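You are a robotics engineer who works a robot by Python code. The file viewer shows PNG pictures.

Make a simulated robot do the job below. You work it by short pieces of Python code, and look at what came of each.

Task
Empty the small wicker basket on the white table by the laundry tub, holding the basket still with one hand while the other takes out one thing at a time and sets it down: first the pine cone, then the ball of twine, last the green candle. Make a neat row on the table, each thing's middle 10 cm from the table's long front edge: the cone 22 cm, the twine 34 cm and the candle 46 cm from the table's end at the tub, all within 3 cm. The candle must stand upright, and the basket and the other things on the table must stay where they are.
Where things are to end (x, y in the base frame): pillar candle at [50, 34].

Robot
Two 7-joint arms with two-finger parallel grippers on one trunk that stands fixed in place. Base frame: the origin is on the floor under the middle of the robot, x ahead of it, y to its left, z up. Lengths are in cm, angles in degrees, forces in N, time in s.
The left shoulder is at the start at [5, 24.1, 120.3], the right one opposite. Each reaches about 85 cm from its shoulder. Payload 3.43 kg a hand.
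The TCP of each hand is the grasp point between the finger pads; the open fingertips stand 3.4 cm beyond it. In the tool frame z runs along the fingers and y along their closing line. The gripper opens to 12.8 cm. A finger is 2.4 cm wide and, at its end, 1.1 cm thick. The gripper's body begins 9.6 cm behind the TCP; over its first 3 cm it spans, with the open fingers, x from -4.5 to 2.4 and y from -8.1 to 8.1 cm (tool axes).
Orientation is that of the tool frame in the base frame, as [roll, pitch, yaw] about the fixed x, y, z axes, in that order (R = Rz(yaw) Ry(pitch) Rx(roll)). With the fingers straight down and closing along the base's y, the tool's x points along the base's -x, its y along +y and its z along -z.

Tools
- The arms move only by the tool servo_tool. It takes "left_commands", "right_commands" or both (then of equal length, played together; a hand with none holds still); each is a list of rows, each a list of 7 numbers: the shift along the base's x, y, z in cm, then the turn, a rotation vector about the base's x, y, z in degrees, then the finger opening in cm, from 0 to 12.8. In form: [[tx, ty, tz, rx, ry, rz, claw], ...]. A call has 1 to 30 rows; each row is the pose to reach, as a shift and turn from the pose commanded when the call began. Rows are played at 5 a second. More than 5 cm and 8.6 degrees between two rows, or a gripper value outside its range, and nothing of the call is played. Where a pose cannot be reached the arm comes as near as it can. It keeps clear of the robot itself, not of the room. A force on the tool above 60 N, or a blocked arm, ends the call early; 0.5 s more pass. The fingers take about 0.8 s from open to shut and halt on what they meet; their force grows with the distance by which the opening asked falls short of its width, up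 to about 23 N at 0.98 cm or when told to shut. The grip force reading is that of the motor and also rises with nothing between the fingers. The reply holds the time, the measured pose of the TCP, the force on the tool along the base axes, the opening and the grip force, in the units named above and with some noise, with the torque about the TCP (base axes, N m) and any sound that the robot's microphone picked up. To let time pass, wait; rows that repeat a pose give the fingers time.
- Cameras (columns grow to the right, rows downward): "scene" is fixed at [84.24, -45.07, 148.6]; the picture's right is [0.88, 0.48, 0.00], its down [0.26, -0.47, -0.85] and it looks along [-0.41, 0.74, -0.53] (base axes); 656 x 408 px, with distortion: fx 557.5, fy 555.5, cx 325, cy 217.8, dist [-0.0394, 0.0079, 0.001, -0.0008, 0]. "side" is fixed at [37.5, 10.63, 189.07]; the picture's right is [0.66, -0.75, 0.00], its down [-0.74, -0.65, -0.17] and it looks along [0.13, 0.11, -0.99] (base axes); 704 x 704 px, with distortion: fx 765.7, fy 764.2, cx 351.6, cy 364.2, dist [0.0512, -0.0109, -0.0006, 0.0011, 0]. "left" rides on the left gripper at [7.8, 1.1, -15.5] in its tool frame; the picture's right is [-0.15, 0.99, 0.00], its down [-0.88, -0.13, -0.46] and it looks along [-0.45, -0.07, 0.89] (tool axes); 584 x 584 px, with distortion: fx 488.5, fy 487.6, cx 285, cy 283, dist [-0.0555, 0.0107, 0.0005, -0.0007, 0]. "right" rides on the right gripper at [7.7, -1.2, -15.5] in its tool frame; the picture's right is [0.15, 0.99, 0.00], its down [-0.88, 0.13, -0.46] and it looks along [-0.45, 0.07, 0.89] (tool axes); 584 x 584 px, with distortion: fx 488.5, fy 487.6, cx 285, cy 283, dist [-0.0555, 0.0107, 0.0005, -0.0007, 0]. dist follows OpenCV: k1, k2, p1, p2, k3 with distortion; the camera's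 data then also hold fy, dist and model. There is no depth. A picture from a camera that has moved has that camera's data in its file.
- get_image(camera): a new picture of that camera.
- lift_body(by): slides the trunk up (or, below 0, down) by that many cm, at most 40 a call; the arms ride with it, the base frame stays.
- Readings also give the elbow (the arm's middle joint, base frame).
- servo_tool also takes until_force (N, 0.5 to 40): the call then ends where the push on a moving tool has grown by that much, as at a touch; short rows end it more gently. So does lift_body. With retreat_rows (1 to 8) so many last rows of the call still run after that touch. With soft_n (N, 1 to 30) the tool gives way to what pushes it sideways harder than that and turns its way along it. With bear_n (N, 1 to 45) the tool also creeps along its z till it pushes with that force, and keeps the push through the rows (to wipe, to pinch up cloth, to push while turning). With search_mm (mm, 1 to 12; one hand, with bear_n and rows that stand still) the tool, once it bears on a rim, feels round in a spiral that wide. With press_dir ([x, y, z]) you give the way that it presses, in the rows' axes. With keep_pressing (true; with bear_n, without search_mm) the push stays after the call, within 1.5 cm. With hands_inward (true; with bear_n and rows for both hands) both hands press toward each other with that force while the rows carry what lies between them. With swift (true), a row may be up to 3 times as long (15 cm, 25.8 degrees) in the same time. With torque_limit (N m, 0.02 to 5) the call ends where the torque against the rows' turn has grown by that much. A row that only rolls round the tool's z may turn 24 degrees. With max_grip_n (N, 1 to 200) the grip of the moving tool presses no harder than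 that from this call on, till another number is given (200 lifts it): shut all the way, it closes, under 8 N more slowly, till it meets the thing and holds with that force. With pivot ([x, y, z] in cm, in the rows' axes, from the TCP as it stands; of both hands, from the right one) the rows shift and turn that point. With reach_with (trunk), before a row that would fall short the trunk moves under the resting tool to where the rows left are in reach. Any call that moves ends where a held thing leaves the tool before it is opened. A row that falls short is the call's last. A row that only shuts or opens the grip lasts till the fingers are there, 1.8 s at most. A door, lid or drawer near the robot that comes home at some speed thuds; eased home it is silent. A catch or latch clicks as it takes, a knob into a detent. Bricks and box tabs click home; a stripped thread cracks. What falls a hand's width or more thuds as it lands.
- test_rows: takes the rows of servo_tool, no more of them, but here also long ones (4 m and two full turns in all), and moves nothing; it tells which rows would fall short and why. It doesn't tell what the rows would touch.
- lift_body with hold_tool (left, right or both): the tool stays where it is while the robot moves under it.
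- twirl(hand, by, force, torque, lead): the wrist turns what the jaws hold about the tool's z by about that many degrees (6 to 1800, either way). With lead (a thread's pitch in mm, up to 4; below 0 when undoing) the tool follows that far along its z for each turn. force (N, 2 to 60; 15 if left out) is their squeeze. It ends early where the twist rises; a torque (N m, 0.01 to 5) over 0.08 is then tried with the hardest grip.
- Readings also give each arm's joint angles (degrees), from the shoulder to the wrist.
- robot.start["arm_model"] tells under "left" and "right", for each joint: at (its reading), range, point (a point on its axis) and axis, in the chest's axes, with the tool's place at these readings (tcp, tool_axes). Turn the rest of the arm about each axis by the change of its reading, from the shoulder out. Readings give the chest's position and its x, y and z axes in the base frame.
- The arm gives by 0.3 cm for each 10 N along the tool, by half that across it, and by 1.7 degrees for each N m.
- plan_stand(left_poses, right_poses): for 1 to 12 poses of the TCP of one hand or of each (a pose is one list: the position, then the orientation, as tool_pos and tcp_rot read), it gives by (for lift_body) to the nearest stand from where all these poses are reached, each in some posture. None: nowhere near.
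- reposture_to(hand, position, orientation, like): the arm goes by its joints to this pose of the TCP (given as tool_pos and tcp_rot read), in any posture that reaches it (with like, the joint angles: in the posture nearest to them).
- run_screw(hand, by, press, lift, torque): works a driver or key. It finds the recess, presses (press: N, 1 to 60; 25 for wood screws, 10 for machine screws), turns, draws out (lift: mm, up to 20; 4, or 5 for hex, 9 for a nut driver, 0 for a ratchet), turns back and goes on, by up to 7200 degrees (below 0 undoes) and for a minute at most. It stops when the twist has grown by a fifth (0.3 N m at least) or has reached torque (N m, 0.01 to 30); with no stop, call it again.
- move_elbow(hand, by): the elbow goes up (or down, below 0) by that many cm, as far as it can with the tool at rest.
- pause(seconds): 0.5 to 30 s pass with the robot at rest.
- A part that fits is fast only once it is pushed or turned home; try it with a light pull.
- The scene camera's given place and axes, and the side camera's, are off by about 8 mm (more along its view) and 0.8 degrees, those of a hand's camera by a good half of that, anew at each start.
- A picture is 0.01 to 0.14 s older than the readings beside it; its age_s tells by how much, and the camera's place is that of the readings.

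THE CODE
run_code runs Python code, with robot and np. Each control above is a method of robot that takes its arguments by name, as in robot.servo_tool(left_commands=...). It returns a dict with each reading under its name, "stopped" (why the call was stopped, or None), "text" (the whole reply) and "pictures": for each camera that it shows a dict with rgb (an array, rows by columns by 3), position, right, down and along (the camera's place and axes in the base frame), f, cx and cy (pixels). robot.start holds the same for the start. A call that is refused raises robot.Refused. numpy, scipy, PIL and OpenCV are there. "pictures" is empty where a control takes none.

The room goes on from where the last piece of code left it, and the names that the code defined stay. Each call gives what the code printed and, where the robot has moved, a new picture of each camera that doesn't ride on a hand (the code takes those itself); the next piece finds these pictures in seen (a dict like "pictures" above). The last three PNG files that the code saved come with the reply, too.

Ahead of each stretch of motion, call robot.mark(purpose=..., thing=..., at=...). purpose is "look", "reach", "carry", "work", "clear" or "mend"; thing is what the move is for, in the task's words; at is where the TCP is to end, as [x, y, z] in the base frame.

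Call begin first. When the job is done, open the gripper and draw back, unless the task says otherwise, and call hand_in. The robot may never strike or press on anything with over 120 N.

Request:
begin()

```text
The code runs in /workdir/runs/start0.
t: 0.0
left_tool_pos: [33.11, 29.19, 122.76]
left_tcp_rot: [-180.0, 0.0, 180.0]
left_ft_force: [-0.2, -0.6, -0.2]
left_torque: [0.0, 0.02, 0.0]
left_opening: 12.79
left_gripper_force: 0.1
left_joint angles: [-8.4, 129.9, 39.5, 109.2, -43.3, 98.0, -139.9]
left_elbow: [9.66, 46.83, 140.58]
right_tool_pos: [30.22, -4.03, 120.15]
right_tcp_rot: [179.9, 0.1, -180.0]
right_ft_force: [-0.1, 0.8, -0.2]
right_torque: [-0.01, -0.01, 0.01]
right_opening: 12.77
right_gripper_force: 0.0
right_joint angles: [117.1, 19.5, -72.4, 106.1, -56.8, 106.0, -84.4]
right_elbow: [31.39, -32.66, 134.43]
trunk travel left (down, up): [-37.4, 2.7]
chest position: [-0.06, 0.09, 120.32]
chest axes: [[1.0, 0.0, 0.0], [0.0, 1.0, 0.0], [0.0, 0.0, 1.0]]
at 0 s; pictures: scene, side
```

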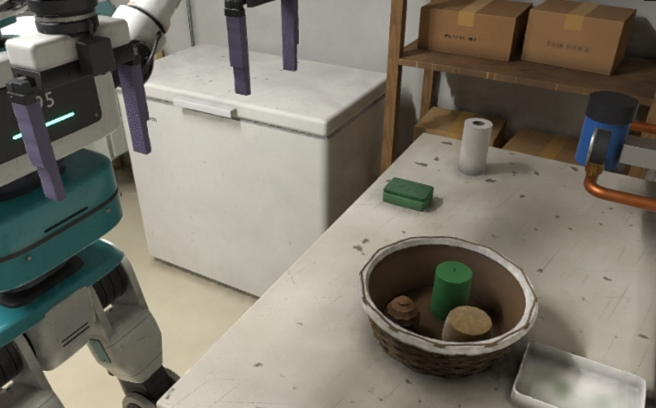

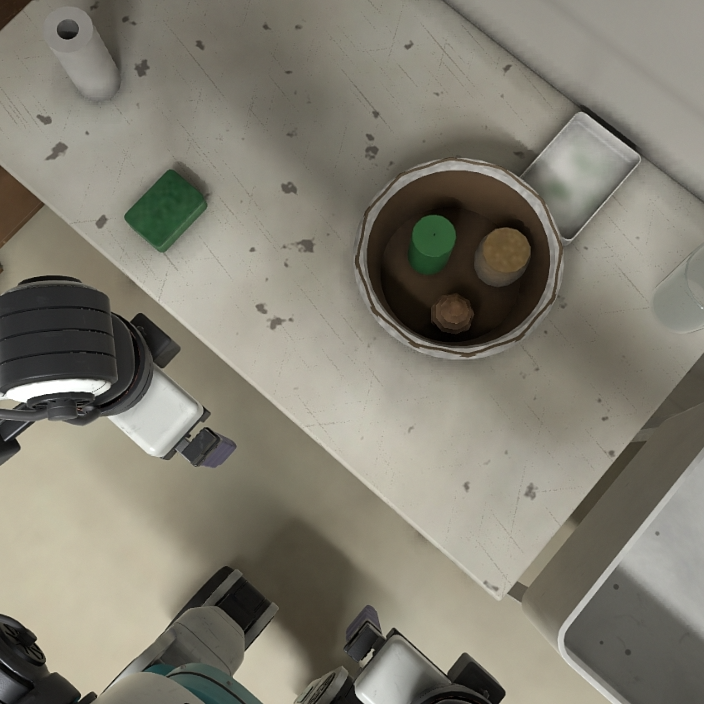

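```python
import cv2, json
from PIL import Image
S=robot.start
print(S.keys())
for k,v in S['pictures'].items():
    print(k,{a:b for a,b in v.items() if a!='rgb'})
print(S['arm_model'])
P0={}
for c in ['scene','side','left','right']:
    r=robot.get_image(camera=c)
    P0[c]=r['pictures'][c]
    print(c,{a:b for a,b in P0[c].items() if a!='rgb'})
Image.fromarray(P0['left']['rgb']).save('l.png')
Image.fromarray(P0['right']['rgb']).save('r.png')
Image.fromarray(P0['scene']['rgb']).resize((1312,816),Image.LANCZOS).save('s.png')
```

```text
dict_keys(['stopped', 'text', 't', 'left_tool_pos', 'left_tcp_rot', 'left_ft_force', 'left_torque', 'left_opening', 'left_gripper_force', 'left_joint angles', 'left_elbow', 'right_tool_pos', 'right_tcp_rot', 'right_ft_force', 'right_torque', 'right_opening', 'right_gripper_force', 'right_joint angles', 'right_elbow', 'trunk travel left (down, up)', 'chest position', 'chest axes', 'pictures', 'arm_model'])
scene {'position': array([ 84.24, -45.07, 148.6 ]), 'right': array([0.8757, 0.4829, 0.    ]), 'down': array([ 0.2579, -0.4677, -0.8454]), 'along': array([-0.4082,  0.7403, -0.5341]), 'f': 557.5, 'cx': 325.0, 'cy': 217.8, 'fy': 555.5, 'dist': array([-0.0394,  0.0079,  0.001 , -0.0008,  0.    ]), 'model': 'radial', 'age_s': 0.134}
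right {'position': array([ 22.55,  -5.16, 135.68]), 'right': array([-0.1446,  0.9895,  0.0016]), 'down': array([0.8798, 0.1278, 0.4579]), 'along': array([ 0.4529,  0.0675, -0.889 ]), 'f': 488.5, 'cx': 285.0, 'cy': 283.0, 'fy': 487.6, 'dist': array([-0.0555,  0.0107,  0.0005, -0.0007,  0.    ]), 'model': 'radial', 'age_s': 0.127}
left {'position': array([ 25.26,  30.4 , 138.22]), 'right': array([1.460e-01, 9.892e-01, 9.000e-04]), 'down': array([ 0.8805, -0.1303,  0.4558]), 'along': array([ 0.4511, -0.0658, -0.8901]), 'f': 488.5, 'cx': 285.0, 'cy': 283.0, 'fy': 487.6, 'dist': array([-0.0555,  0.0107,  0.0005, -0.0007,  0.    ]), 'model': 'radial', 'age_s': 0.101}
side {'position': array([ 37.5 ,  10.63, 189.07]), 'right': array([ 0.6583, -0.7528,  0.    ]), 'down': array([-0.7418, -0.6487, -0.17  ]), 'along': array([ 0.128 ,  0.1119, -0.9854]), 'f': 765.7, 'cx': 351.6, 'cy': 364.2, 'fy': 764.2, 'dist': array([ 0.0512, -0.0109, -0.0006,  0.0011,  0.    ]), 'model': 'radial', 'age_s': 0.126}
{'left': {'at': [-8.42, 129.87, 39.48, 109.25, -43.31, 98.05, -139.89], 'range': [[-66.0, 170.0], [-23.0, 147.0], [-147.0, 147.0], [2.0, 144.0], [-164.0, 164.0], [-115.0, 115.0], [-172.0, 172.0]], 'point': [[5.0, 17.67, 0.0], [5.0, 24.11, 0.0], [5.87, 31.25, 5.9], [9.58, 47.09, 20.4], [17.58, 42.15, 23.18], [33.03, 29.14, 26.04], [33.03, 29.14, 20.54]], 'axis': [[0.0, -1.0, 0.0], [0.9892, 0.0, -0.1464], [-0.0938, -0.7675, -0.6341], [0.5423, 0.4948, -0.6791], [-0.7573, 0.6378, -0.14], [0.6442, 0.7649, 0.0001], [-0.0001, -0.0001, 1.0]], 'slides': [False, False, False, False, False, False, False], 'tcp': [33.03, 29.14, 2.44], 'tool_axes': [[-1.0, -0.0001, -0.0001], [-0.0001, 1.0, 0.0001], [0.0001, 0.0001, -1.0]]}, 'right': {'at': [117.08, 19.45, -72.44, 106.14, -56.79, 105.98, -84.37], 'range':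 [[-66.0, 170.0], [-23.0, 147.0], [-147.0, 147.0], [2.0, 144.0], [-164.0, 164.0], [-115.0, 115.0], [-172.0, 172.0]], 'point': [[5.0, -17.68, 0.0], [5.0, -24.12, 0.0], [12.81, -27.21, 3.99], [31.32, -32.64, 14.13], [32.11, -23.6, 17.85], [30.2, -4.1, 23.52], [30.2, -4.08, 18.02]], 'axis': [[0.0, -1.0, 0.0], [0.4552, 0.0, -0.8904], [0.8395, -0.333, 0.4293], [-0.5235, -0.2845, 0.8031], [-0.0938, 0.9561, 0.2776], [-0.9953, -0.0973, -0.0012], [0.001, 0.0025, -1.0]], 'slides': [False, False, False, False, False, False, False], 'tcp': [30.22, -4.04, -0.08], 'tool_axes': [[-1.0, 0.0008, -0.001], [0.0008, 1.0, 0.0025], [0.001, 0.0025, -1.0]]}}
scene {'position': array([ 84.24, -45.07, 148.6 ]), 'right': array([0.8757, 0.4829, 0.    ]), 'down': array([ 0.2579, -0.4677, -0.8454]), 'along': array([-0.4082,  0.7403, -0.5341]), 'f': 557.5, 'cx': 325.0, 'cy': 217.8, 'fy': 555.5, 'dist': array([-0.0394,  0.0079,  0.001 , -0.0008,  0.    ]), 'model': 'radial', 'age_s': 0.134}
side {'position': array([ 37.5 ,  10.63, 189.07]), 'right': array([ 0.6583, -0.7528,  0.    ]), 'down': array([-0.7418, -0.6487, -0.17  ]), 'along': array([ 0.128 ,  0.1119, -0.9854]), 'f': 765.7, 'cx': 351.6, 'cy': 364.2, 'fy': 764.2, 'dist': array([ 0.0512, -0.0109, -0.0006,  0.0011,  0.    ]), 'model': 'radial', 'age_s': 0.126}
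left {'position': array([ 25.26,  30.4 , 138.22]), 'right': array([1.460e-01, 9.892e-01, 9.000e-04]), 'down': array([ 0.8805, -0.1303,  0.4558]), 'along': array([ 0.4511, -0.0658, -0.8901]), 'f': 488.5, 'cx': 285.0, 'cy': 283.0, 'fy': 487.6, 'dist': array([-0.0555,  0.0107,  0.0005, -0.0007,  0.    ]), 'model': 'radial', 'age_s': 0.101}
right {'position': array([ 22.55,  -5.16, 135.68]), 'right': array([-0.1446,  0.9895,  0.0016]), 'down': array([0.8798, 0.1278, 0.4579]), 'along': array([ 0.4529,  0.0675, -0.889 ]), 'f': 488.5, 'cx': 285.0, 'cy': 283.0, 'fy': 487.6, 'dist': array([-0.0555,  0.0107,  0.0005, -0.0007,  0.    ]), 'model': 'radial', 'age_s': 0.127}
at 0 s; pictures: l.png, r.png, s.png
```

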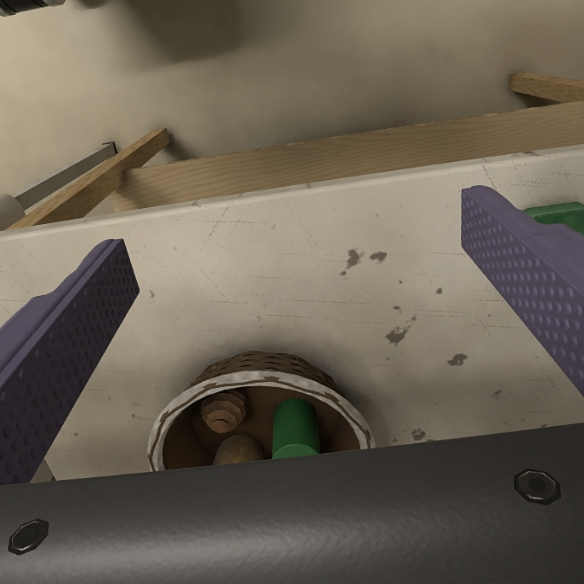

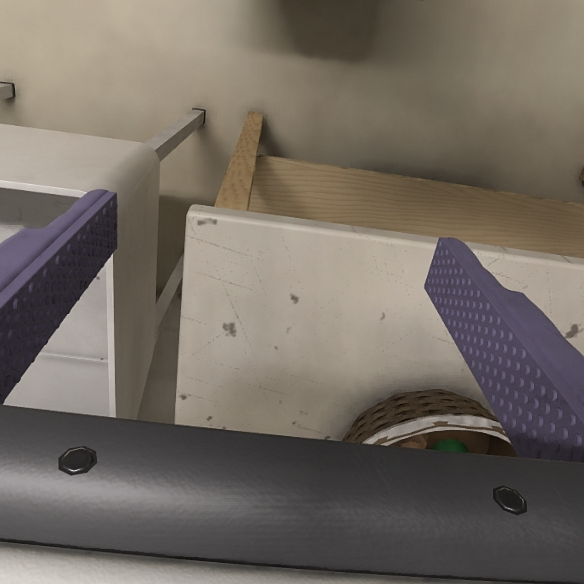

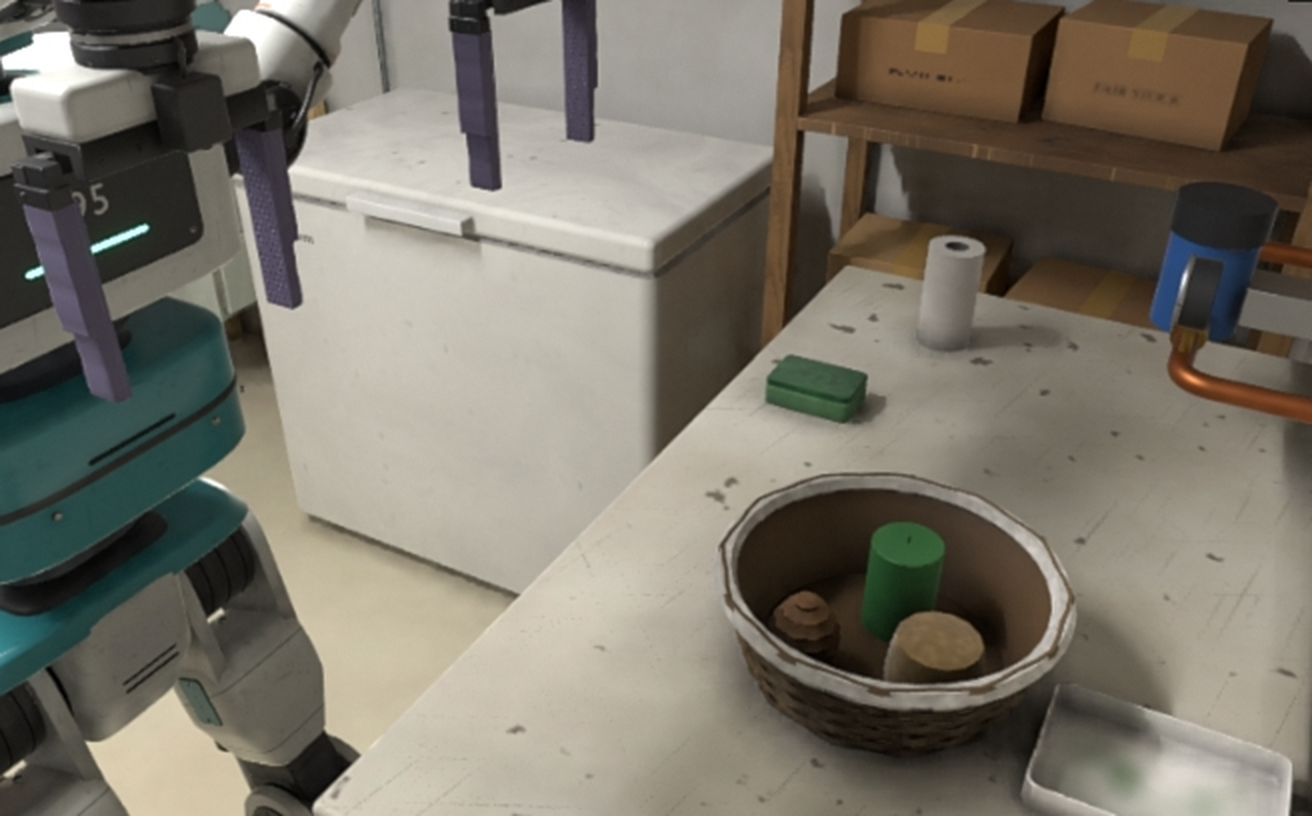

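```python
from scipy.spatial.transform import Rotation as Rot
from scipy.optimize import least_squares
def KK(c): return np.array([[c['f'],0,c['cx']],[0,c['fy'],c['cy']],[0,0,1.]])
def RR(c): return np.array([c['right'],c['down'],c['along']])
def ray(c,uv):
    p=cv2.undistortPoints(np.array([[uv]],float),KK(c),np.array(c['dist']))[0,0]
    d=RR(c).T@np.array([p[0],p[1],1]); return np.array(c['position'],float),d/np.linalg.norm(d)
def onz(c,uv,z):
    o,d=ray(c,uv); return o+d*(z-o[2])/d[2]
def proj(c,X):
    X=np.atleast_2d(np.array(X,float)); Y=(X-c['position'])@RR(c).T
    return cv2.projectPoints(Y,np.zeros(3),np.zeros(3),KK(c),np.array(c['dist']))[0][:,0]
def tri(obs):
    A=np.zeros((3,3));b=np.zeros(3);rs=[]
    for c,uv in obs:
        o,d=ray(c,uv);M=np.eye(3)-np.outer(d,d);A+=M;b+=M@o;rs.append((o,M))
    X=np.linalg.solve(A,b)
    return X.round(2),[round(float(np.linalg.norm(M@(X-o))),2) for o,M in rs]
def crop(c,box,s,name,grid=20,gain=1.0,pts=None):
    im=c['rgb'].astype(float)
    if gain!=1: im=255*(im/255)**(1/gain)
    x0,y0,x1,y1=box
    a=cv2.resize(im[y0:y1,x0:x1].astype(np.uint8),None,fx=s,fy=s,interpolation=cv2.INTER_CUBIC)
    a=np.ascontiguousarray(a)
    for x in range((x0//grid+1)*grid,x1,grid):
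        X=int((x-x0+.5)*s); cv2.line(a,(X,0),(X,8),(255,255,0),1); cv2.putText(a,str(x),(X-12,20),0,0.4,(255,255,0),1)
        for y in range((y0//grid+1)*grid,y1,grid):
            cv2.circle(a,(X,int((y-y0+.5)*s)),1,(0,255,255),-1)
    for y in range((y0//grid+1)*grid,y1,grid):
        Y=int((y-y0+.5)*s); cv2.line(a,(0,Y),(8,Y),(255,255,0),1); cv2.putText(a,str(y),(10,Y+4),0,0.4,(255,255,0),1)
    if pts is not None:
        for p in pts: cv2.circle(a,(int((p[0]-x0+.5)*s),int((p[1]-y0+.5)*s)),1,(255,0,0),-1)
    Image.fromarray(a).save(name)
crop(P0['side'],(340,140,580,380),4,'a.png',gain=1.5)
crop(P0['scene'],(345,220,555,390),5,'b.png',gain=1.5)
crop(P0['left'],(130,330,400,490),4,'c.png',gain=1.5)
sc,sd,L,R_=P0['scene'],P0['side'],P0['left'],P0['right']
print('corner',tri([(sd,(500,600)),(sc,(156.5,403)),(R_,(189,208))]))
print('spot',tri([(sd,(531,490)),(R_,(229,329))]))
print('spot',tri([(sd,(466,486)),(R_,(294,298)),(sc,(258,365))]))
print('spot',tri([(sd,(262,309)),(L,(378,257)),(sc,(365,241))]))
print('spot',tri([(sd,(289,188)),(L,(457,359))]))
print('candle top',tri([(sd,(434,234)),(sc,(454,272))]))
print('twine top',tri([(sd,(506,249)),(sc,(469,320))]))
print('cone top',tri([(sd,(453,314)),(sc,(403,300)),(L,(222,420))]))
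```

```text
corner (array([ 40.09, -12.35,  87.17]), [0.22, 0.07, 0.27])
spot (array([53.56, -6.71, 87.99]), [0.39, 0.39])
spot (array([ 4.849e+01, -5.000e-02,  8.762e+01]), [0.36, 0.31, 0.15])
spot (array([48.55, 36.82, 87.41]), [0.42, 0.99, 0.61])
spot (array([63.4 , 45.45, 89.27]), [0.77, 0.77])
candle top (array([68.98, 24.32, 95.7 ]), [0.22, 0.22])
twine top (array([73.93, 16.26, 94.44]), [0.21, 0.21])
cone top (array([63.8 , 16.46, 94.04]), [0.73, 0.29, 0.98])
at 0 s; pictures: a.png, b.png, c.png
```

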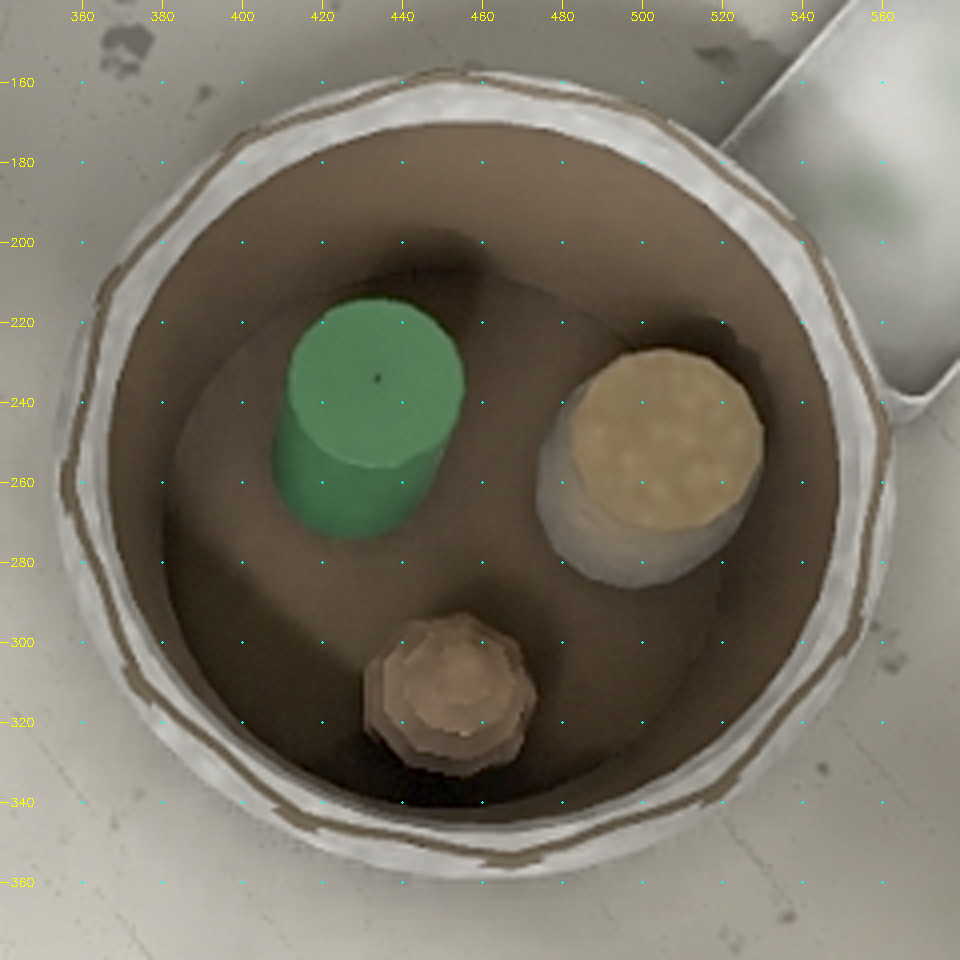

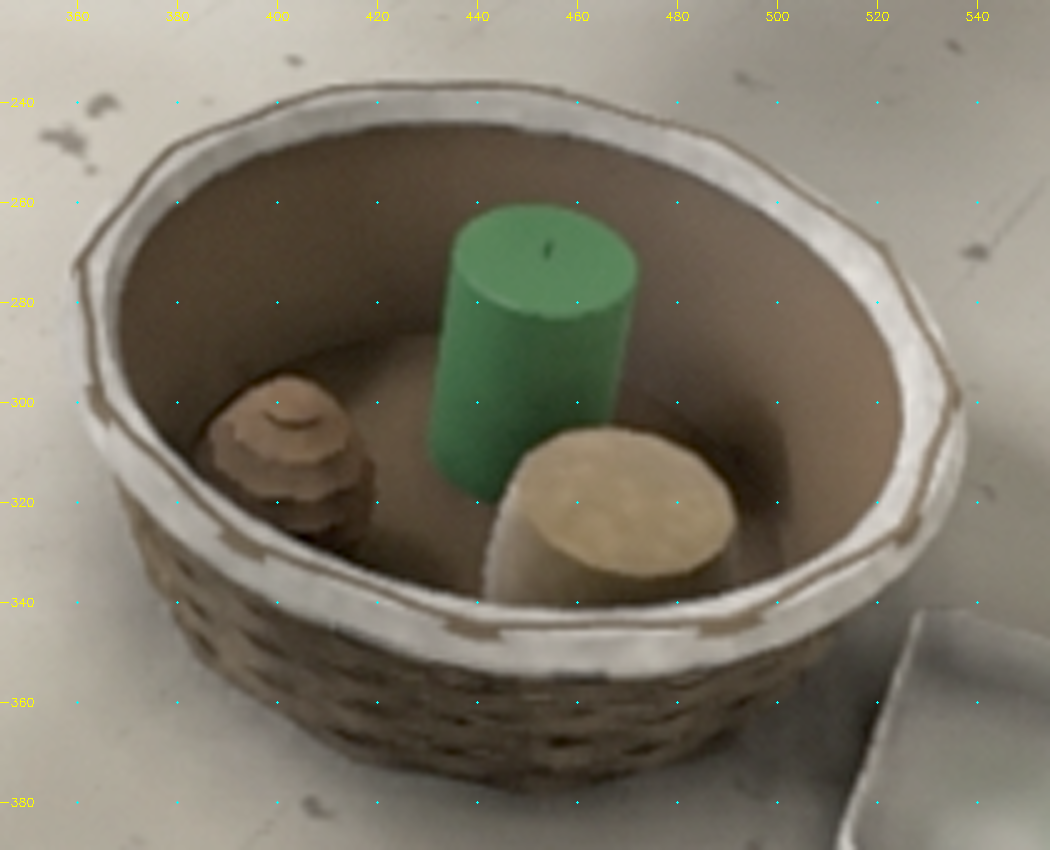

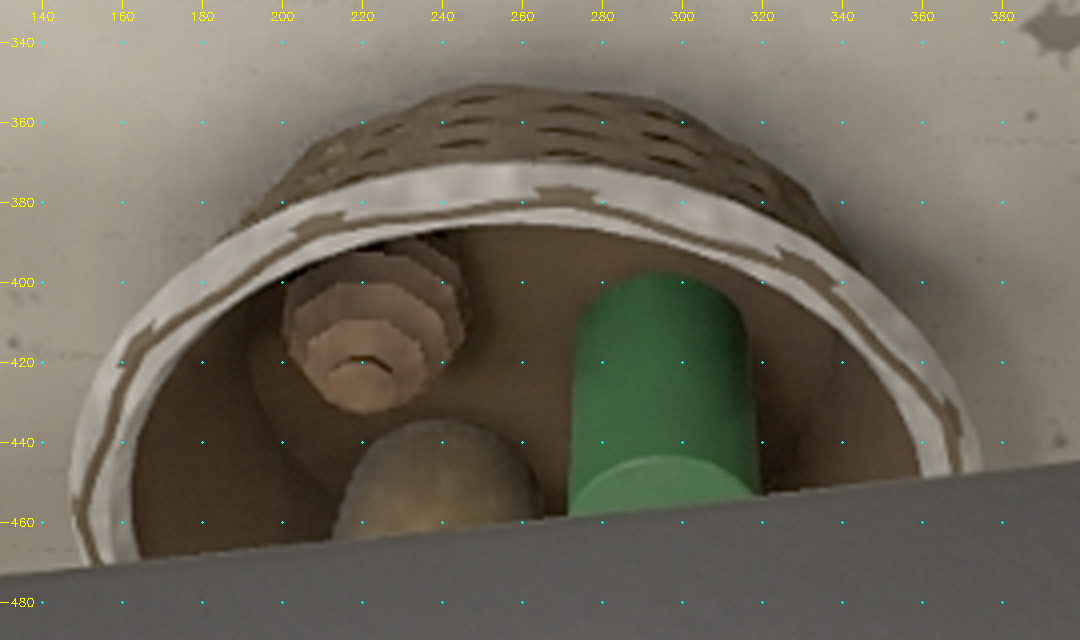

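```python
def ortho(c,z,xr=(35,100),yr=(-20,80),s=10):
    xs=np.arange(xr[1],xr[0],-1/s); ys=np.arange(yr[1],yr[0],-1/s)
    X,Y=np.meshgrid(xs,ys,indexing='ij')
    uv=proj(c,np.c_[X.ravel(),Y.ravel(),np.full(X.size,z)]).astype(np.float32)
    return cv2.remap(c['rgb'],uv[:,0].reshape(X.shape),uv[:,1].reshape(X.shape),cv2.INTER_CUBIC)
O={k:ortho(P0[k],87.4) for k in P0}
Image.fromarray(np.vstack([O['side'],O['scene']])).save('a.png')
Image.fromarray(np.vstack([O['left'],O['right']])).save('b.png')
```

```text
at 0 s; pictures: a.png, b.png
```

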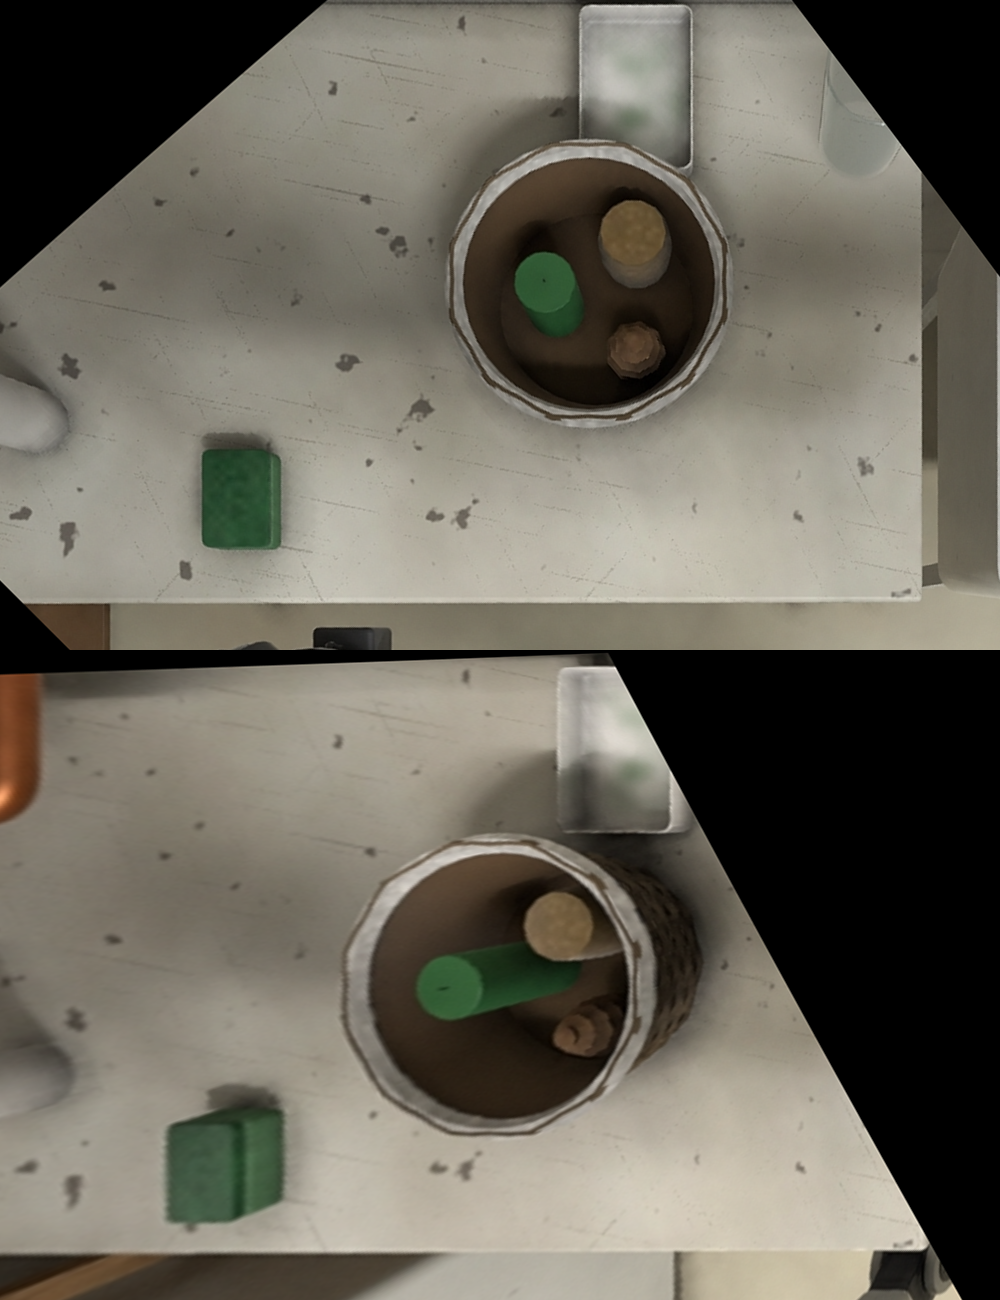

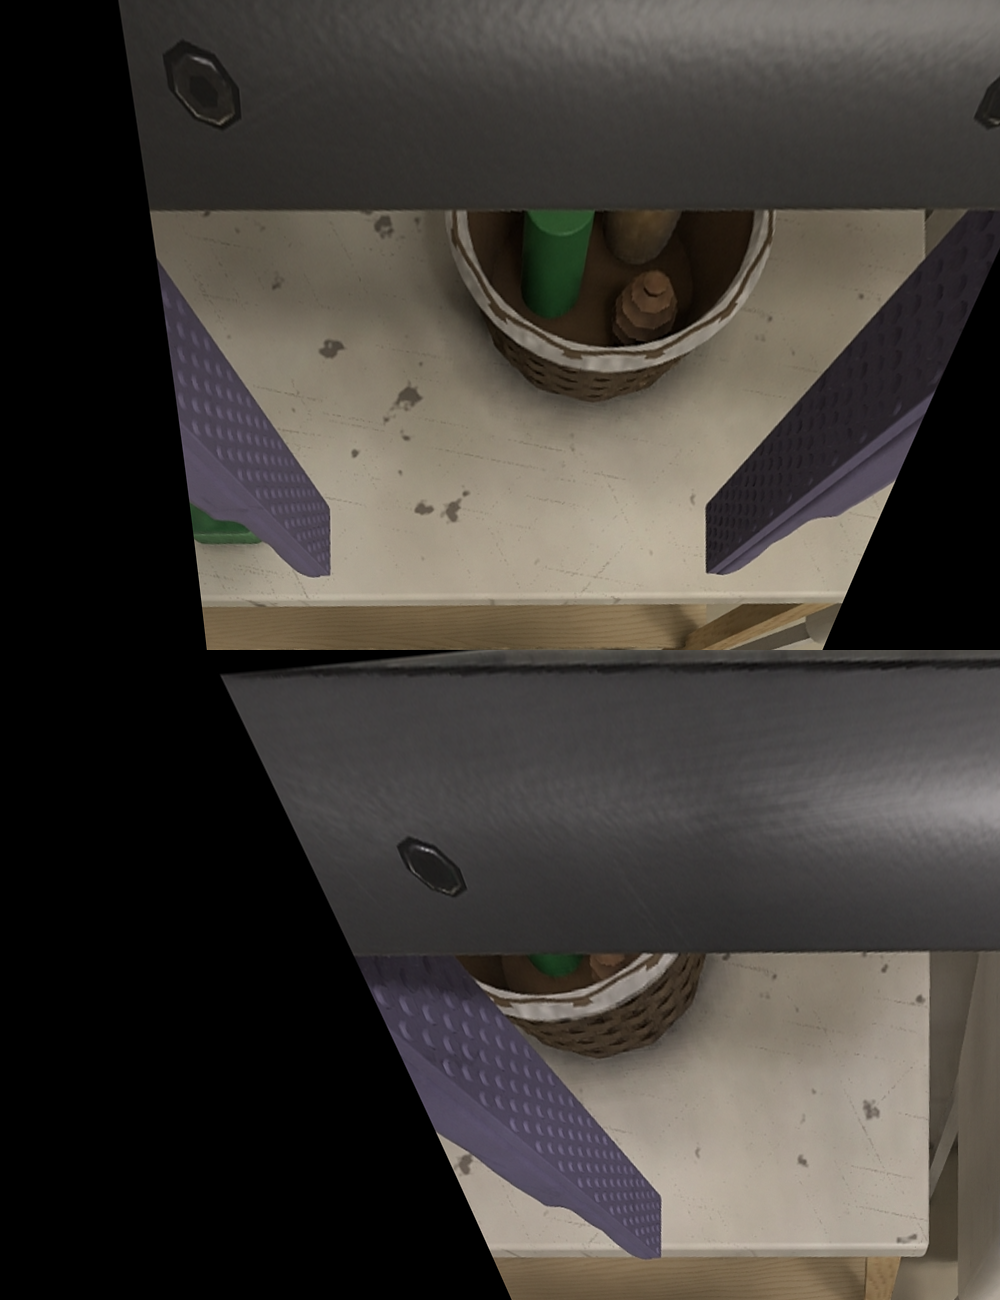

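```python
def cen(k,p,r=11):
    g=cv2.cvtColor(O[k],cv2.COLOR_RGB2GRAY).astype(float)
    x,y=p
    for it in range(2):
        x,y=int(round(x)),int(round(y))
        w=g[y-r:y+r+1,x-r:x+r+1]; bg=np.percentile(w,75)
        m=np.clip(bg-w-0.3*(bg-w.min()),0,None)
        yy,xx=np.mgrid[-r:r+1,-r:r+1]
        x,y=x+(m*xx).sum()/m.sum(),y+(m*yy).sum()/m.sum()
    return proj(P0[k],[100-y/10,80-x/10,87.4])[0]
sp=[dict(side=(434,516),scene=(438,518),left=(423,509)),
dict(side=(462,518),scene=(465,519),left=(452,510),right=(464,514)),
dict(side=(798,516),scene=(800,518),right=(802,510)),
dict(side=(865,466),right=(871,459)),
dict(side=(694,508),scene=(697,509),left=(692,499),right=(697,503)),
dict(side=(369,462),scene=(373,464),left=(355,453)),
dict(side=(347,362),left=(331,348)),
dict(side=(421,408),left=(408,397)),
dict(side=(399,245),left=(383,227)),
dict(side=(296,299),scene=(300,303),left=(277,283)),
dict(side=(365,199),scene=(370,201)),
dict(side=(333,88),scene=(338,91)),
dict(side=(461,23),scene=(466,27)),
dict(side=(106,286),scene=(113,290)),
dict(side=(69,366),scene=(76,370)),
dict(side=(68,537),scene=(73,539)),
dict(side=(159,202),scene=(165,206)),
dict(side=(877,328),right=(884,318),left=(877,311)),
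]
sp[-1].pop('left')
obs=[{k:cen(k,p,7 if (i in(4,5,17)) else 13) for k,p in s.items()} for i,s in enumerate(sp)]
def adj(c,p):
    d=dict(c); R=Rot.from_rotvec(np.radians(p[3:])).as_matrix()
    d['position']=c['position']+p[:3]
    for a in ['right','down','along']: d[a]=R@c[a]
    return d
names=['side','scene','left','right']
def res(v):
    C={k:adj(P0[k],v[6*i:6*i+6]) for i,k in enumerate(names)}
    z=v[24]; r=[]
    for i,k in enumerate(names):
        s=1 if i<2 else .55
        r+=list(v[6*i:6*i+3]/(0.55*s))+list(v[6*i+3:6*i+6]/(0.5*s))
    for j,o in enumerate(obs):
        X=[v[25+2*j],v[26+2*j],z]
        for k,uv in o.items(): r+=list((proj(C[k],X)[0]-uv)/0.5)
    return np.array(r)
v0=np.r_[np.zeros(24),87.4,np.concatenate([onz(sd,o['side'],87.4)[:2] for o in obs])]
sol=least_squares(res,v0,loss='soft_l1')
print(sol.x[:24].reshape(4,6).round(2),sol.x[24],np.abs(sol.fun[24:]).max(), np.sqrt(np.linalg.inv(sol.jac.T@sol.jac)[24,24]))
C={k:adj(P0[k],sol.x[6*i:6*i+6]) for i,k in enumerate(names)}
ZT=sol.x[24]
print('corner',onz(C['side'],(500,600),ZT),onz(C['right'],(188,207),ZT))
print('candle top',tri([(C['side'],(433.5,235)),(C['scene'],(453.7,271.5))]))
print('twine top',tri([(C['side'],(506.3,249.5)),(C['scene'],(469.7,320))]))
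print('cone top',tri([(C['side'],(454.5,308)),(C['scene'],(402.5,298.5)),(C['left'],(219.7,427))]))
# rim fit
def fitcirc(data,x0):
    def f(p):
        r=[]
        for k,pts in data.items():
            for uv in pts: r.append(np.linalg.norm(onz(C[k],uv,p[2])[:2]-p[:2])-p[3])
        return r
    s=least_squares(f,x0); return s.x.round(2),np.abs(s.fun).max().round(2)
A=lambda x,y:(340+x/4-.5,140+y/4-.5); B=lambda x,y:(345+x/5-.5,220+y/5-.5); Cc=lambda x,y:(130+x/4-.5,330+y/4-.5)
print('inner',fitcirc({'side':[A(470,122),A(108,470),A(840,470),A(215,225),A(730,220),A(480,828)],'scene':[B(450,123),B(120,310),B(903,420),B(600,608),B(700,168),B(300,543)],'left':[Cc(530,224),Cc(133,480),Cc(918,460),Cc(270,285)]},[68,20,97,11]))
print('outer',fitcirc({'side':[A(470,70),A(55,470),A(897,480),A(480,880)],'scene':[B(68,330),B(967,430)],'left':[Cc(68,490),Cc(982,460)]},[68,20,97,12]))
print('vertex',tri([(C['side'],A(510,862)),(C['scene'],B(100,408)),(C['left'],Cc(318,228))]))
print('vertex',tri([(C['side'],A(300,820)),(C['scene'],B(78,265)),(C['left'],Cc(567,199))]))
print('vertex',tri([(C['side'],A(718,795)),(C['scene'],B(243,540)),(C['left'],Cc(138,348))]))
print('vertex',tri([(C['side'],A(852,635)),(C['scene'],B(475,625)),(C['left'],Cc(80,510))]))
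print('candle',fitcirc({'side':[A(375,298),A(289,380),A(464,385),A(380,467)],'scene':[B(540,205),B(454,255),B(637,270),B(555,317)]},[68,24,96,3]))
print('twine',fitcirc({'side':[A(665,349),A(572,435),A(763,440),A(670,531)],'scene':[B(615,428),B(516,485),B(735,520),B(640,576)]},[74,16,95,3]))
for p in [(363,700),(536,700),(455,613),(455,775)]: print('cone',onz(C['side'],A(*p),ZT+3).round(2))
for p in [(536,490),(630,588)]: print('twine',onz(C['side'],A(*p),ZT+3.5).round(2))
for p in [(165,520),(440,268),(718,590),(450,808)]: print('floor',onz(C['side'],A(*p),ZT+.5).round(2))
```

```text
[[-0.02 -0.25  1.63 -0.    0.14  0.47]
 [-0.05  0.06  1.37  0.23 -0.19  0.27]
 [-0.11 -0.33 -0.08 -0.74  0.28  0.01]
 [ 0.14  0.63 -0.38  0.02 -0.27 -0.37]] 88.94716350760788 4.127016286107505 0.5679252825480324
corner [ 40.08538512 -12.3329323   88.94716351] [ 39.48490997 -11.8592621   88.94716351]
candle top (array([68.6 , 24.36, 97.38]), [0.05, 0.05])
twine top (array([73.74, 16.32, 96.08]), [0.03, 0.03])
cone top (array([63.58, 16.26, 95.92]), [0.04, 0.08, 0.08])
inner (array([68.65, 20.31, 97.24, 11.49]), np.float64(0.36))
outer (array([68.68, 20.31, 97.19, 13.27]), np.float64(0.21))
vertex (array([59.36, 13.51, 94.61]), [2.48, 1.0, 2.28])
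vertex (array([56.46, 19.78, 95.76]), [2.78, 1.51, 3.66])
vertex (array([64.72,  8.89, 94.96]), [1.88, 1.3, 1.99])
vertex (array([70.99,  7.53, 96.08]), [1.62, 1.69, 3.11])
candle (array([68.59, 24.34, 97.4 ,  2.8 ]), np.float64(0.07))
twine (array([73.7 , 16.31, 96.18,  3.04]), np.float64(0.06))
cone [61.86 18.36 91.95]
cone [65.64 14.1  91.95]
cone [66.13 18.02 91.95]
cone [61.94 14.45 91.95]
twine [70.96 18.71 92.45]
twine [70.45 14.22 92.45]
floor [62.78 27.76 89.45]
floor [75.88 26.6  89.45]
floor [73.37 12.06 89.45]
floor [61.58 13.94 89.45]
at 0 s; pictures: none, as the robot has not moved
```

```python
def Rm(rpy): return Rot.from_euler('xyz',rpy,degrees=True).as_matrix()
def tips(st,h):
    R=Rm(st[h+'_tcp_rot']);p=np.array(st[h+'_tool_pos']);o=st[h+'_opening']/2
    return np.array([p+R@np.array([x,s*y,3.4]) for s in(-1,1) for y in (o,o+1.1) for x in(-1.2,1.2)])
T=np.vstack([tips(S,'left'),tips(S,'right')])
def multi(items,name,s=8):
    ims=[]
    for c,box,pts in items:
        crop(c,box,s,'/tmp/t.png',grid=10,gain=1.5,pts=pts); ims.append(np.array(Image.open('/tmp/t.png')))
    Image.fromarray(np.vstack([np.hstack(ims[i:i+2]) for i in range(0,len(ims),2)])).save(name)
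def bx(x,y,r=30): return (x-r,y-r,x+r,y+r)
multi([(C['scene'],bx(*p),proj(C['scene'],T)) for p in [(243,90),(290,66),(55,194),(143,148)]],'a.png')
multi([(C[k],bx(*p,40),proj(C[k],T)) for k,p in [('left',(120,265)),('left',(475,215)),('right',(105,220)),('right',(445,262))]],'b.png',s=6)
multi([(C['side'],bx(*p),proj(C['side'],T)) for p in [(215,448),(365,625)]],'c.png')
Image.open('a.png').save('a.png');Image.open('b.png').save('b.png');Image.open('c.png').save('c.png')
```

```text
at 0 s; pictures: a.png, b.png, c.png
```

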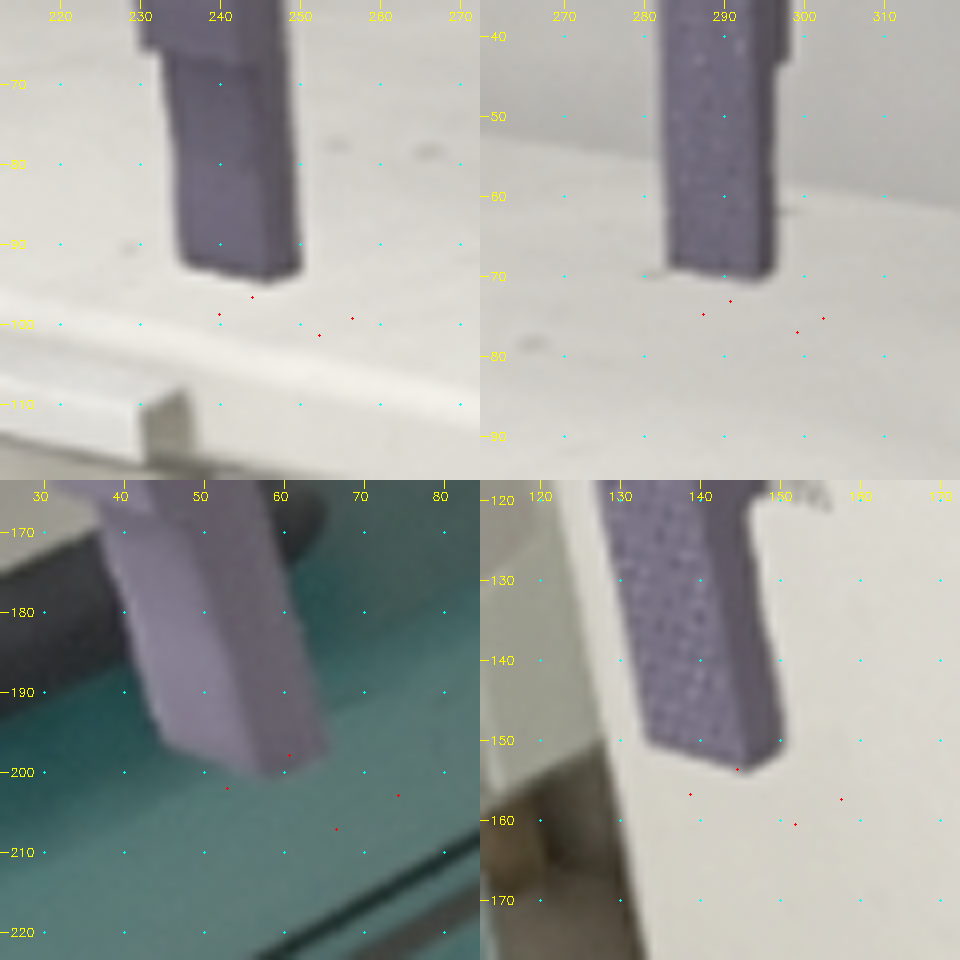

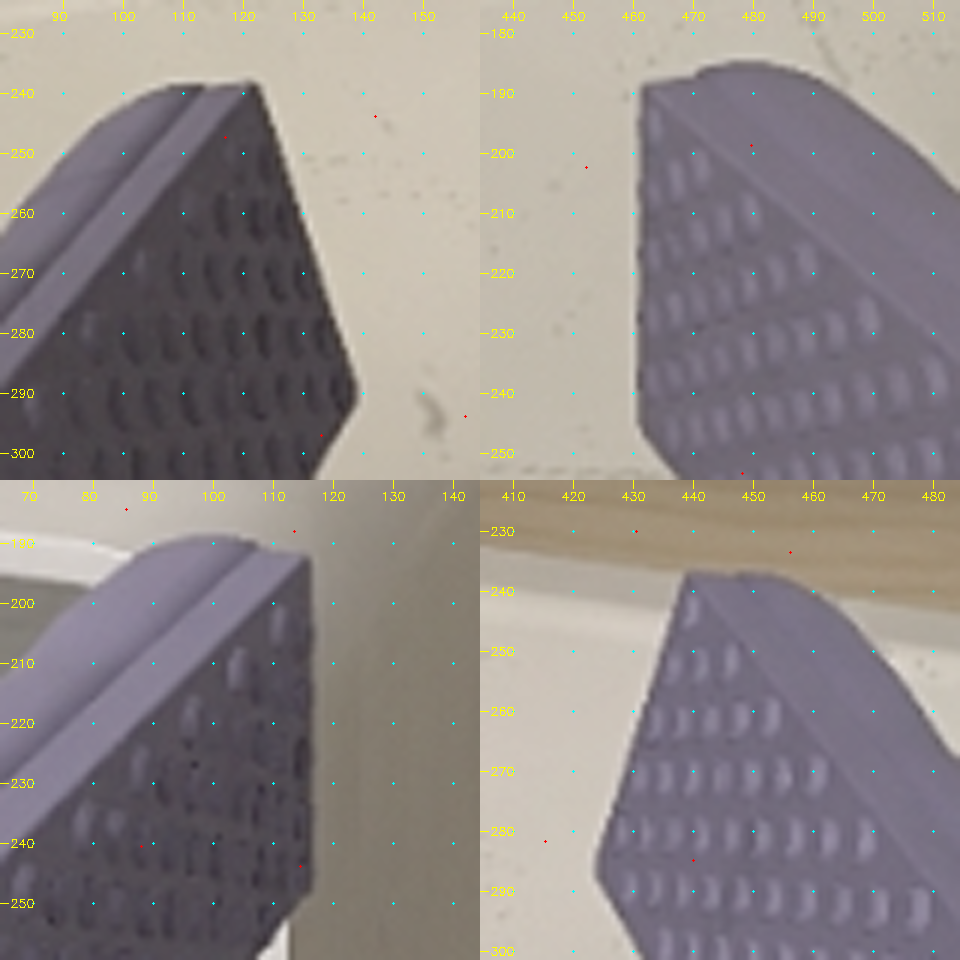

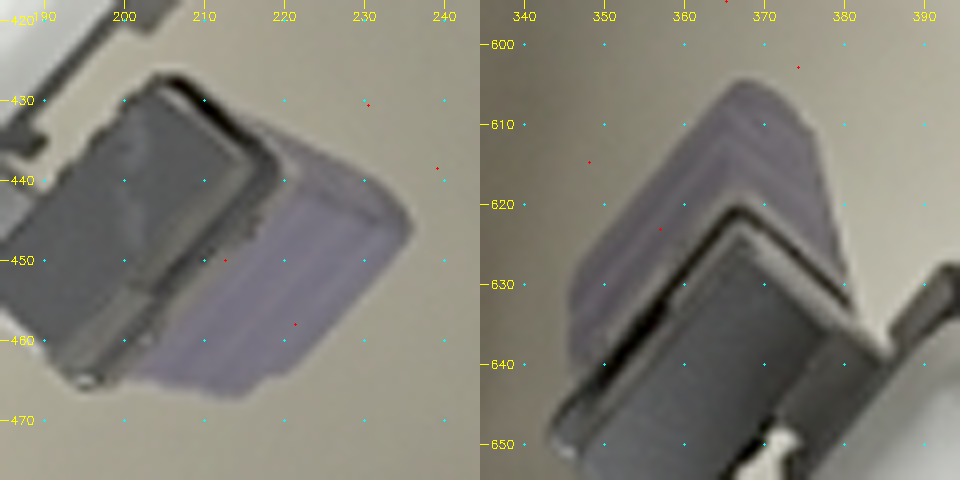

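```python
def tp(h,x,y,z=3.4): return np.array(S[h+'_tool_pos'])+Rm(S[h+'_tcp_rot'])@np.array([x,y,z])
kn=[('left',tp('left',1.2,-6.4),(122.3,238.3),2),('left',tp('left',-1.2,-6.4),(139,291),2),('left',tp('left',1.2,6.4),(461.3,188.3),2),('left',tp('left',-1.2,6.4),(461,245.5),2),
('right',tp('right',1.2,-6.4),(116.3,192.3),2),('right',tp('right',-1.2,-6.4),(116.5,248),2),('right',tp('right',1.2,6.4),(438.7,236.8),2),('right',tp('right',-1.2,6.4),(423.7,286.5),2),
('scene',tp('left',-1.2,-6.4),(250,93.5),1),('scene',tp('left',1.2,6.4),(283,69),1),('scene',tp('left',-1.2,6.4),(294.5,70.8),1),
('scene',tp('right',-1.2,-6.4),(65.3,198),1),('scene',tp('right',1.2,6.4),(133,150.3),1),('scene',tp('right',-1.2,6.4),(145.5,154),1),
('side',tp('left',-1.1,-7.4),(236.3,446),2),('side',tp('right',-1.1,7.4),(367,604),2)]
def res2(v):
    C={k:adj(P0[k],v[6*i:6*i+6]) for i,k in enumerate(names)}
    return np.r_[res(v),np.concatenate([(proj(C[k],X)[0]-uv)/s for k,X,uv,s in kn])]
sol=least_squares(res2,v0,loss='soft_l1')
print(sol.x[:24].reshape(4,6).round(2),sol.x[24],np.abs(sol.fun[24:]).max(), np.sqrt(np.linalg.inv(sol.jac.T@sol.jac)[24,24]))
print(sol.fun[-32:].round(1))
C={k:adj(P0[k],sol.x[6*i:6*i+6]) for i,k in enumerate(names)}
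ADJ={k:sol.x[6*i:6*i+6] for i,k in enumerate(names)}
ZT=sol.x[24]
print('corner',onz(C['side'],(500,600),ZT),onz(C['right'],(188,207),ZT))
print('cone top',tri([(C['side'],(454.5,308)),(C['scene'],(402.5,298.5)),(C['left'],(219.7,427))]))
print('inner',fitcirc({'side':[A(470,122),A(108,470),A(840,470),A(215,225),A(730,220),A(480,828)],'scene':[B(450,123),B(120,310),B(903,420),B(600,608),B(700,168),B(300,543)],'left':[Cc(530,224),Cc(133,480),Cc(918,460),Cc(270,285)]},[68,20,97,11]))
print('outer',fitcirc({'side':[A(470,70),A(55,470),A(897,480),A(480,880)],'scene':[B(68,330),B(967,430)],'left':[Cc(68,490),Cc(982,460)]},[68,20,97,12]))
print('vertex',tri([(C['side'],A(510,860)),(C['scene'],B(100,405)),(C['left'],Cc(318,228))]))
for p in [(510,860),(300,820),(135,680),(68,485),(108,285),(245,138),(445,75),(645,110),(808,240),(885,430),(852,635),(718,795)]:
    X=onz(C['side'],A(*p),97); print(X.round(1),np.degrees(np.arctan2(X[1]-20.3,X[0]-68.7)).round(),((proj(C['scene'],X)[0]-[345,220]+.5)*5).round(),((proj(C['left'],X)[0]-[130,330]+.5)*4).round())
print('candle',fitcirc({'side':[A(375,298),A(289,380),A(464,385),A(380,467)],'scene':[B(540,205),B(454,255),B(637,270),B(555,317)]},[68,24,96,3]))
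print('twine',fitcirc({'side':[A(665,349),A(572,435),A(763,440),A(670,531)],'scene':[B(615,428),B(516,485),B(735,520),B(640,576)]},[74,16,95,3]))
for p in [(363,700),(536,700),(455,613),(455,775)]: print('cone',onz(C['side'],A(*p),ZT+3).round(2))
for p in [(536,490),(630,588)]: print('twine',onz(C['side'],A(*p),ZT+3.5).round(2))
for p in [(165,520),(440,268),(718,590),(450,808)]: print('floor',onz(C['side'],A(*p),ZT+.5).round(2))
```

```text
[[ 0.12  0.45  0.36 -0.22 -0.12  0.06]
 [ 0.26  0.27  0.56  0.05 -0.18 -0.05]
 [ 0.81 -0.3  -1.39 -0.41  0.33 -0.31]
 [ 0.12  0.14 -0.84  0.7  -0.38 -0.19]] 87.91207447740543 18.45124787107966 0.19867216958357145
[ 0.8 -0.7  1.1  0.2 -0.6  0.3 -0.6  1.5 -0.4 -0.2 -0.1  0.4  0.2 -1.2
 -0.3  0.1  1.1 -0.4 -0.6 -0.1 -0.3  0.2  1.4 -1.3 -0.6  0.4  0.   0.4
 -0.6 -0.2 -0.3  0.6]
corner [ 40.52824352 -12.0144186   87.91207448] [ 39.76762103 -11.80980279  87.91207448]
cone top (array([64.17, 16.42, 94.83]), [0.01, 0.02, 0.02])
inner (array([69.27, 20.42, 96.21, 11.48]), np.float64(0.37))
outer (array([69.4 , 20.39, 95.83, 13.29]), np.float64(0.2))
vertex (array([59.92, 13.74, 93.64]), [2.51, 0.99, 2.29])
[60.1 11.4 97. ] -134.0 [ 96. 392.] [135. 352.]
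[56.8 17.  97. ] -165.0 [ 78. 252.] [312. 233.]
[56.8 23.8 97. ] 164.0 [169. 141.] [569. 203.]
[60.1 29.5 97. ] 133.0 [331.  83.] [806. 279.]
[65.9 32.8 97. ] 103.0 [530.  80.] [951. 427.]
[72.5 32.8 97. ] 73.0 [724. 136.] [965. 593.]
[78.3 29.3 97. ] 43.0 [881. 245.] [866. 736.]
[81.6 23.8 97. ] 15.0 [953. 381.] [699. 821.]
[81.6 17.1 97. ] -14.0 [905. 521.] [492. 840.]
[78.3 11.4 97. ] -43.0 [729. 614.] [292. 790.]
[72.5  8.  97. ] -73.0 [472. 618.] [137. 675.]
[65.8  7.9 97. ] -103.0 [234. 535.] [ 71. 517.]
candle (array([69.24, 24.44, 96.38,  2.8 ]), np.float64(0.04))
twine (array([74.31, 16.39, 95.17,  3.04]), np.float64(0.02))
cone [62.48 18.49 90.91]
cone [66.23 14.21 90.91]
cone [66.74 18.12 90.91]
cone [62.53 14.59 90.91]
twine [71.58 18.77 91.41]
twine [71.04 14.3  91.41]
floor [63.47 27.85 88.41]
floor [76.56 26.61 88.41]
floor [73.97 12.11 88.41]
floor [62.19 14.07 88.41]
at 0 s; pictures: none, as the robot has not moved
```

```python
i=24
for j,o in enumerate(obs):
    for k in o:
        if np.abs(sol.fun[i:i+2]).max()>2: print(j,k,sol.fun[i:i+2].round(1))
        i+=2
extra=[{'side':(454.5,308),'scene':(402.5,298.5),'left':(219.7,427)},
{'side':A(510,860),'scene':B(100,405),'left':Cc(138,348)},
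{'side':A(300,820),'scene':B(78,265),'left':Cc(318,228)},
{'side':A(135,680),'scene':B(170,152),'left':Cc(567,199)}]
n=len(v0)
def res3(v):
    C={k:adj(P0[k],v[6*i:6*i+6]) for i,k in enumerate(names)}
    dz=v[n]
    r=[res(v[:n]),np.concatenate([(proj(C[k],X+[0,0,dz])[0]-uv)/s for k,X,uv,s in kn]),[dz/0.5]]
    for j,e in enumerate(extra):
        for k,uv in e.items(): r.append((proj(C[k],v[n+1+3*j:n+4+3*j])[0]-uv)/1.0)
    return np.concatenate(r)
v1=np.r_[sol.x,0,np.concatenate([tri([(C[k],uv) for k,uv in e.items()])[0] for e in extra])]
s3=least_squares(res3,v1,loss='cauchy',f_scale=2)
print(s3.x[:24].reshape(4,6).round(2),s3.x[24],s3.x[n:].round(2))
```

```text
1 right [-18.5   4.4]
[[ 0.06  0.21  0.57 -0.01 -0.15  0.02]
 [ 0.02  0.4   1.03  0.06 -0.2  -0.14]
 [ 0.87 -0.35 -0.88 -0.26  0.41 -0.34]
 [ 0.14  0.02 -0.19  0.95 -0.22  0.  ]] 88.45599698556838 [ 0.56 64.05 16.5  95.37 60.09 11.46 97.17 56.79 17.14 97.13 56.78 23.77
 97.22]
at 0 s; pictures: none, as the robot has not moved
```

```python
C={k:adj(P0[k],s3.x[6*i:6*i+6]) for i,k in enumerate(names)}
ADJ={k:s3.x[6*i:6*i+6] for i,k in enumerate(names)}
ZT=s3.x[24]
def boxpts(h,b,n=25):
    (x0,x1),(y0,y1),(z0,z1)=b;o=[]
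    for t in np.linspace(0,1,n):
        for a in (0,1):
            for c in (0,1):
                o+=[(x0+t*(x1-x0),(y0,y1)[a],(z0,z1)[c]),((x0,x1)[a],y0+t*(y1-y0),(z0,z1)[c]),((x0,x1)[a],(y0,y1)[c],z0+t*(z1-z0))]
    return np.array([tp(h,*p) for p in o])
bb=[((-3,3),(-5.5,5.5),(-15.5,-12.5))]
Q=np.vstack([boxpts(h,b) for h in('left','right') for b in bb])
crop(C['scene'],(0,0,180,210),5,'a.png',gain=1.6,pts=proj(C['scene'],Q))
crop(C['side'],(0,260,520,704),2,'b.png',gain=1.6,pts=proj(C['side'],Q))
for p in [(490,86),(660,96),(335,132),(808,182)]:
    X=onz(C['left'],Cc(*p),ZT);print(X.round(1),np.hypot(X[0]-69.1,X[1]-20.45))
for p in [(350,757),(530,797),(715,755),(195,660)]:
    X=onz(C['scene'],B(*p),ZT);print(X.round(1),np.hypot(X[0]-69.1,X[1]-20.45))
V=np.array([onz(C['side'],A(*p),97.17) for p in [(510,860),(300,820),(135,680),(68,485),(108,285),(245,138),(445,75),(645,110),(808,240),(885,430),(852,635),(718,795)]])
print(V.mean(0),np.linalg.norm(V-V.mean(0),axis=1).round(2),V.round(2))
print('candle',fitcirc({'side':[A(375,298),A(289,380),A(464,385),A(380,467)],'scene':[B(540,205),B(454,255),B(637,270),B(555,317)]},[68,24,96,3]))
print('twine',fitcirc({'side':[A(665,349),A(572,435),A(763,440),A(670,531)],'scene':[B(615,428),B(516,485),B(735,520),B(640,576)]},[74,16,95,3]))
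```

```text
[59.  20.7 88.5] 10.152736684152778
[60.1 25.8 88.5] 10.472928373652694
[59.9 15.7 88.5] 10.313266460525119
[64.  29.8 88.5] 10.702952616226703
[69.  10.3 88.5] 10.14274261611894
[74.  11.4 88.5] 10.347322027342154
[78.2 15.4 88.5] 10.434814796016129
[63.6 11.7 88.5] 10.387508398575905
[69.18843103 20.48784933 97.17      ] [12.84 12.87 12.87 12.81 12.87 12.83 12.8  12.86 12.84 12.83 12.84 12.96] [[60.04 11.47 97.17]
 [56.76 17.13 97.17]
 [56.77 23.86 97.17]
 [60.14 29.56 97.17]
 [65.93 32.94 97.17]
 [72.52 32.88 97.17]
 [78.33 29.44 97.17]
 [81.6  23.87 97.17]
 [81.6  17.21 97.17]
 [78.3  11.45 97.17]
 [72.46  8.07 97.17]
 [65.81  7.98 97.17]]
candle (array([69.14, 24.49, 96.93,  2.79]), np.float64(0.04))
twine (array([74.18, 16.46, 95.71,  3.03]), np.float64(0.02))
at 0 s; pictures: a.png, b.png
```

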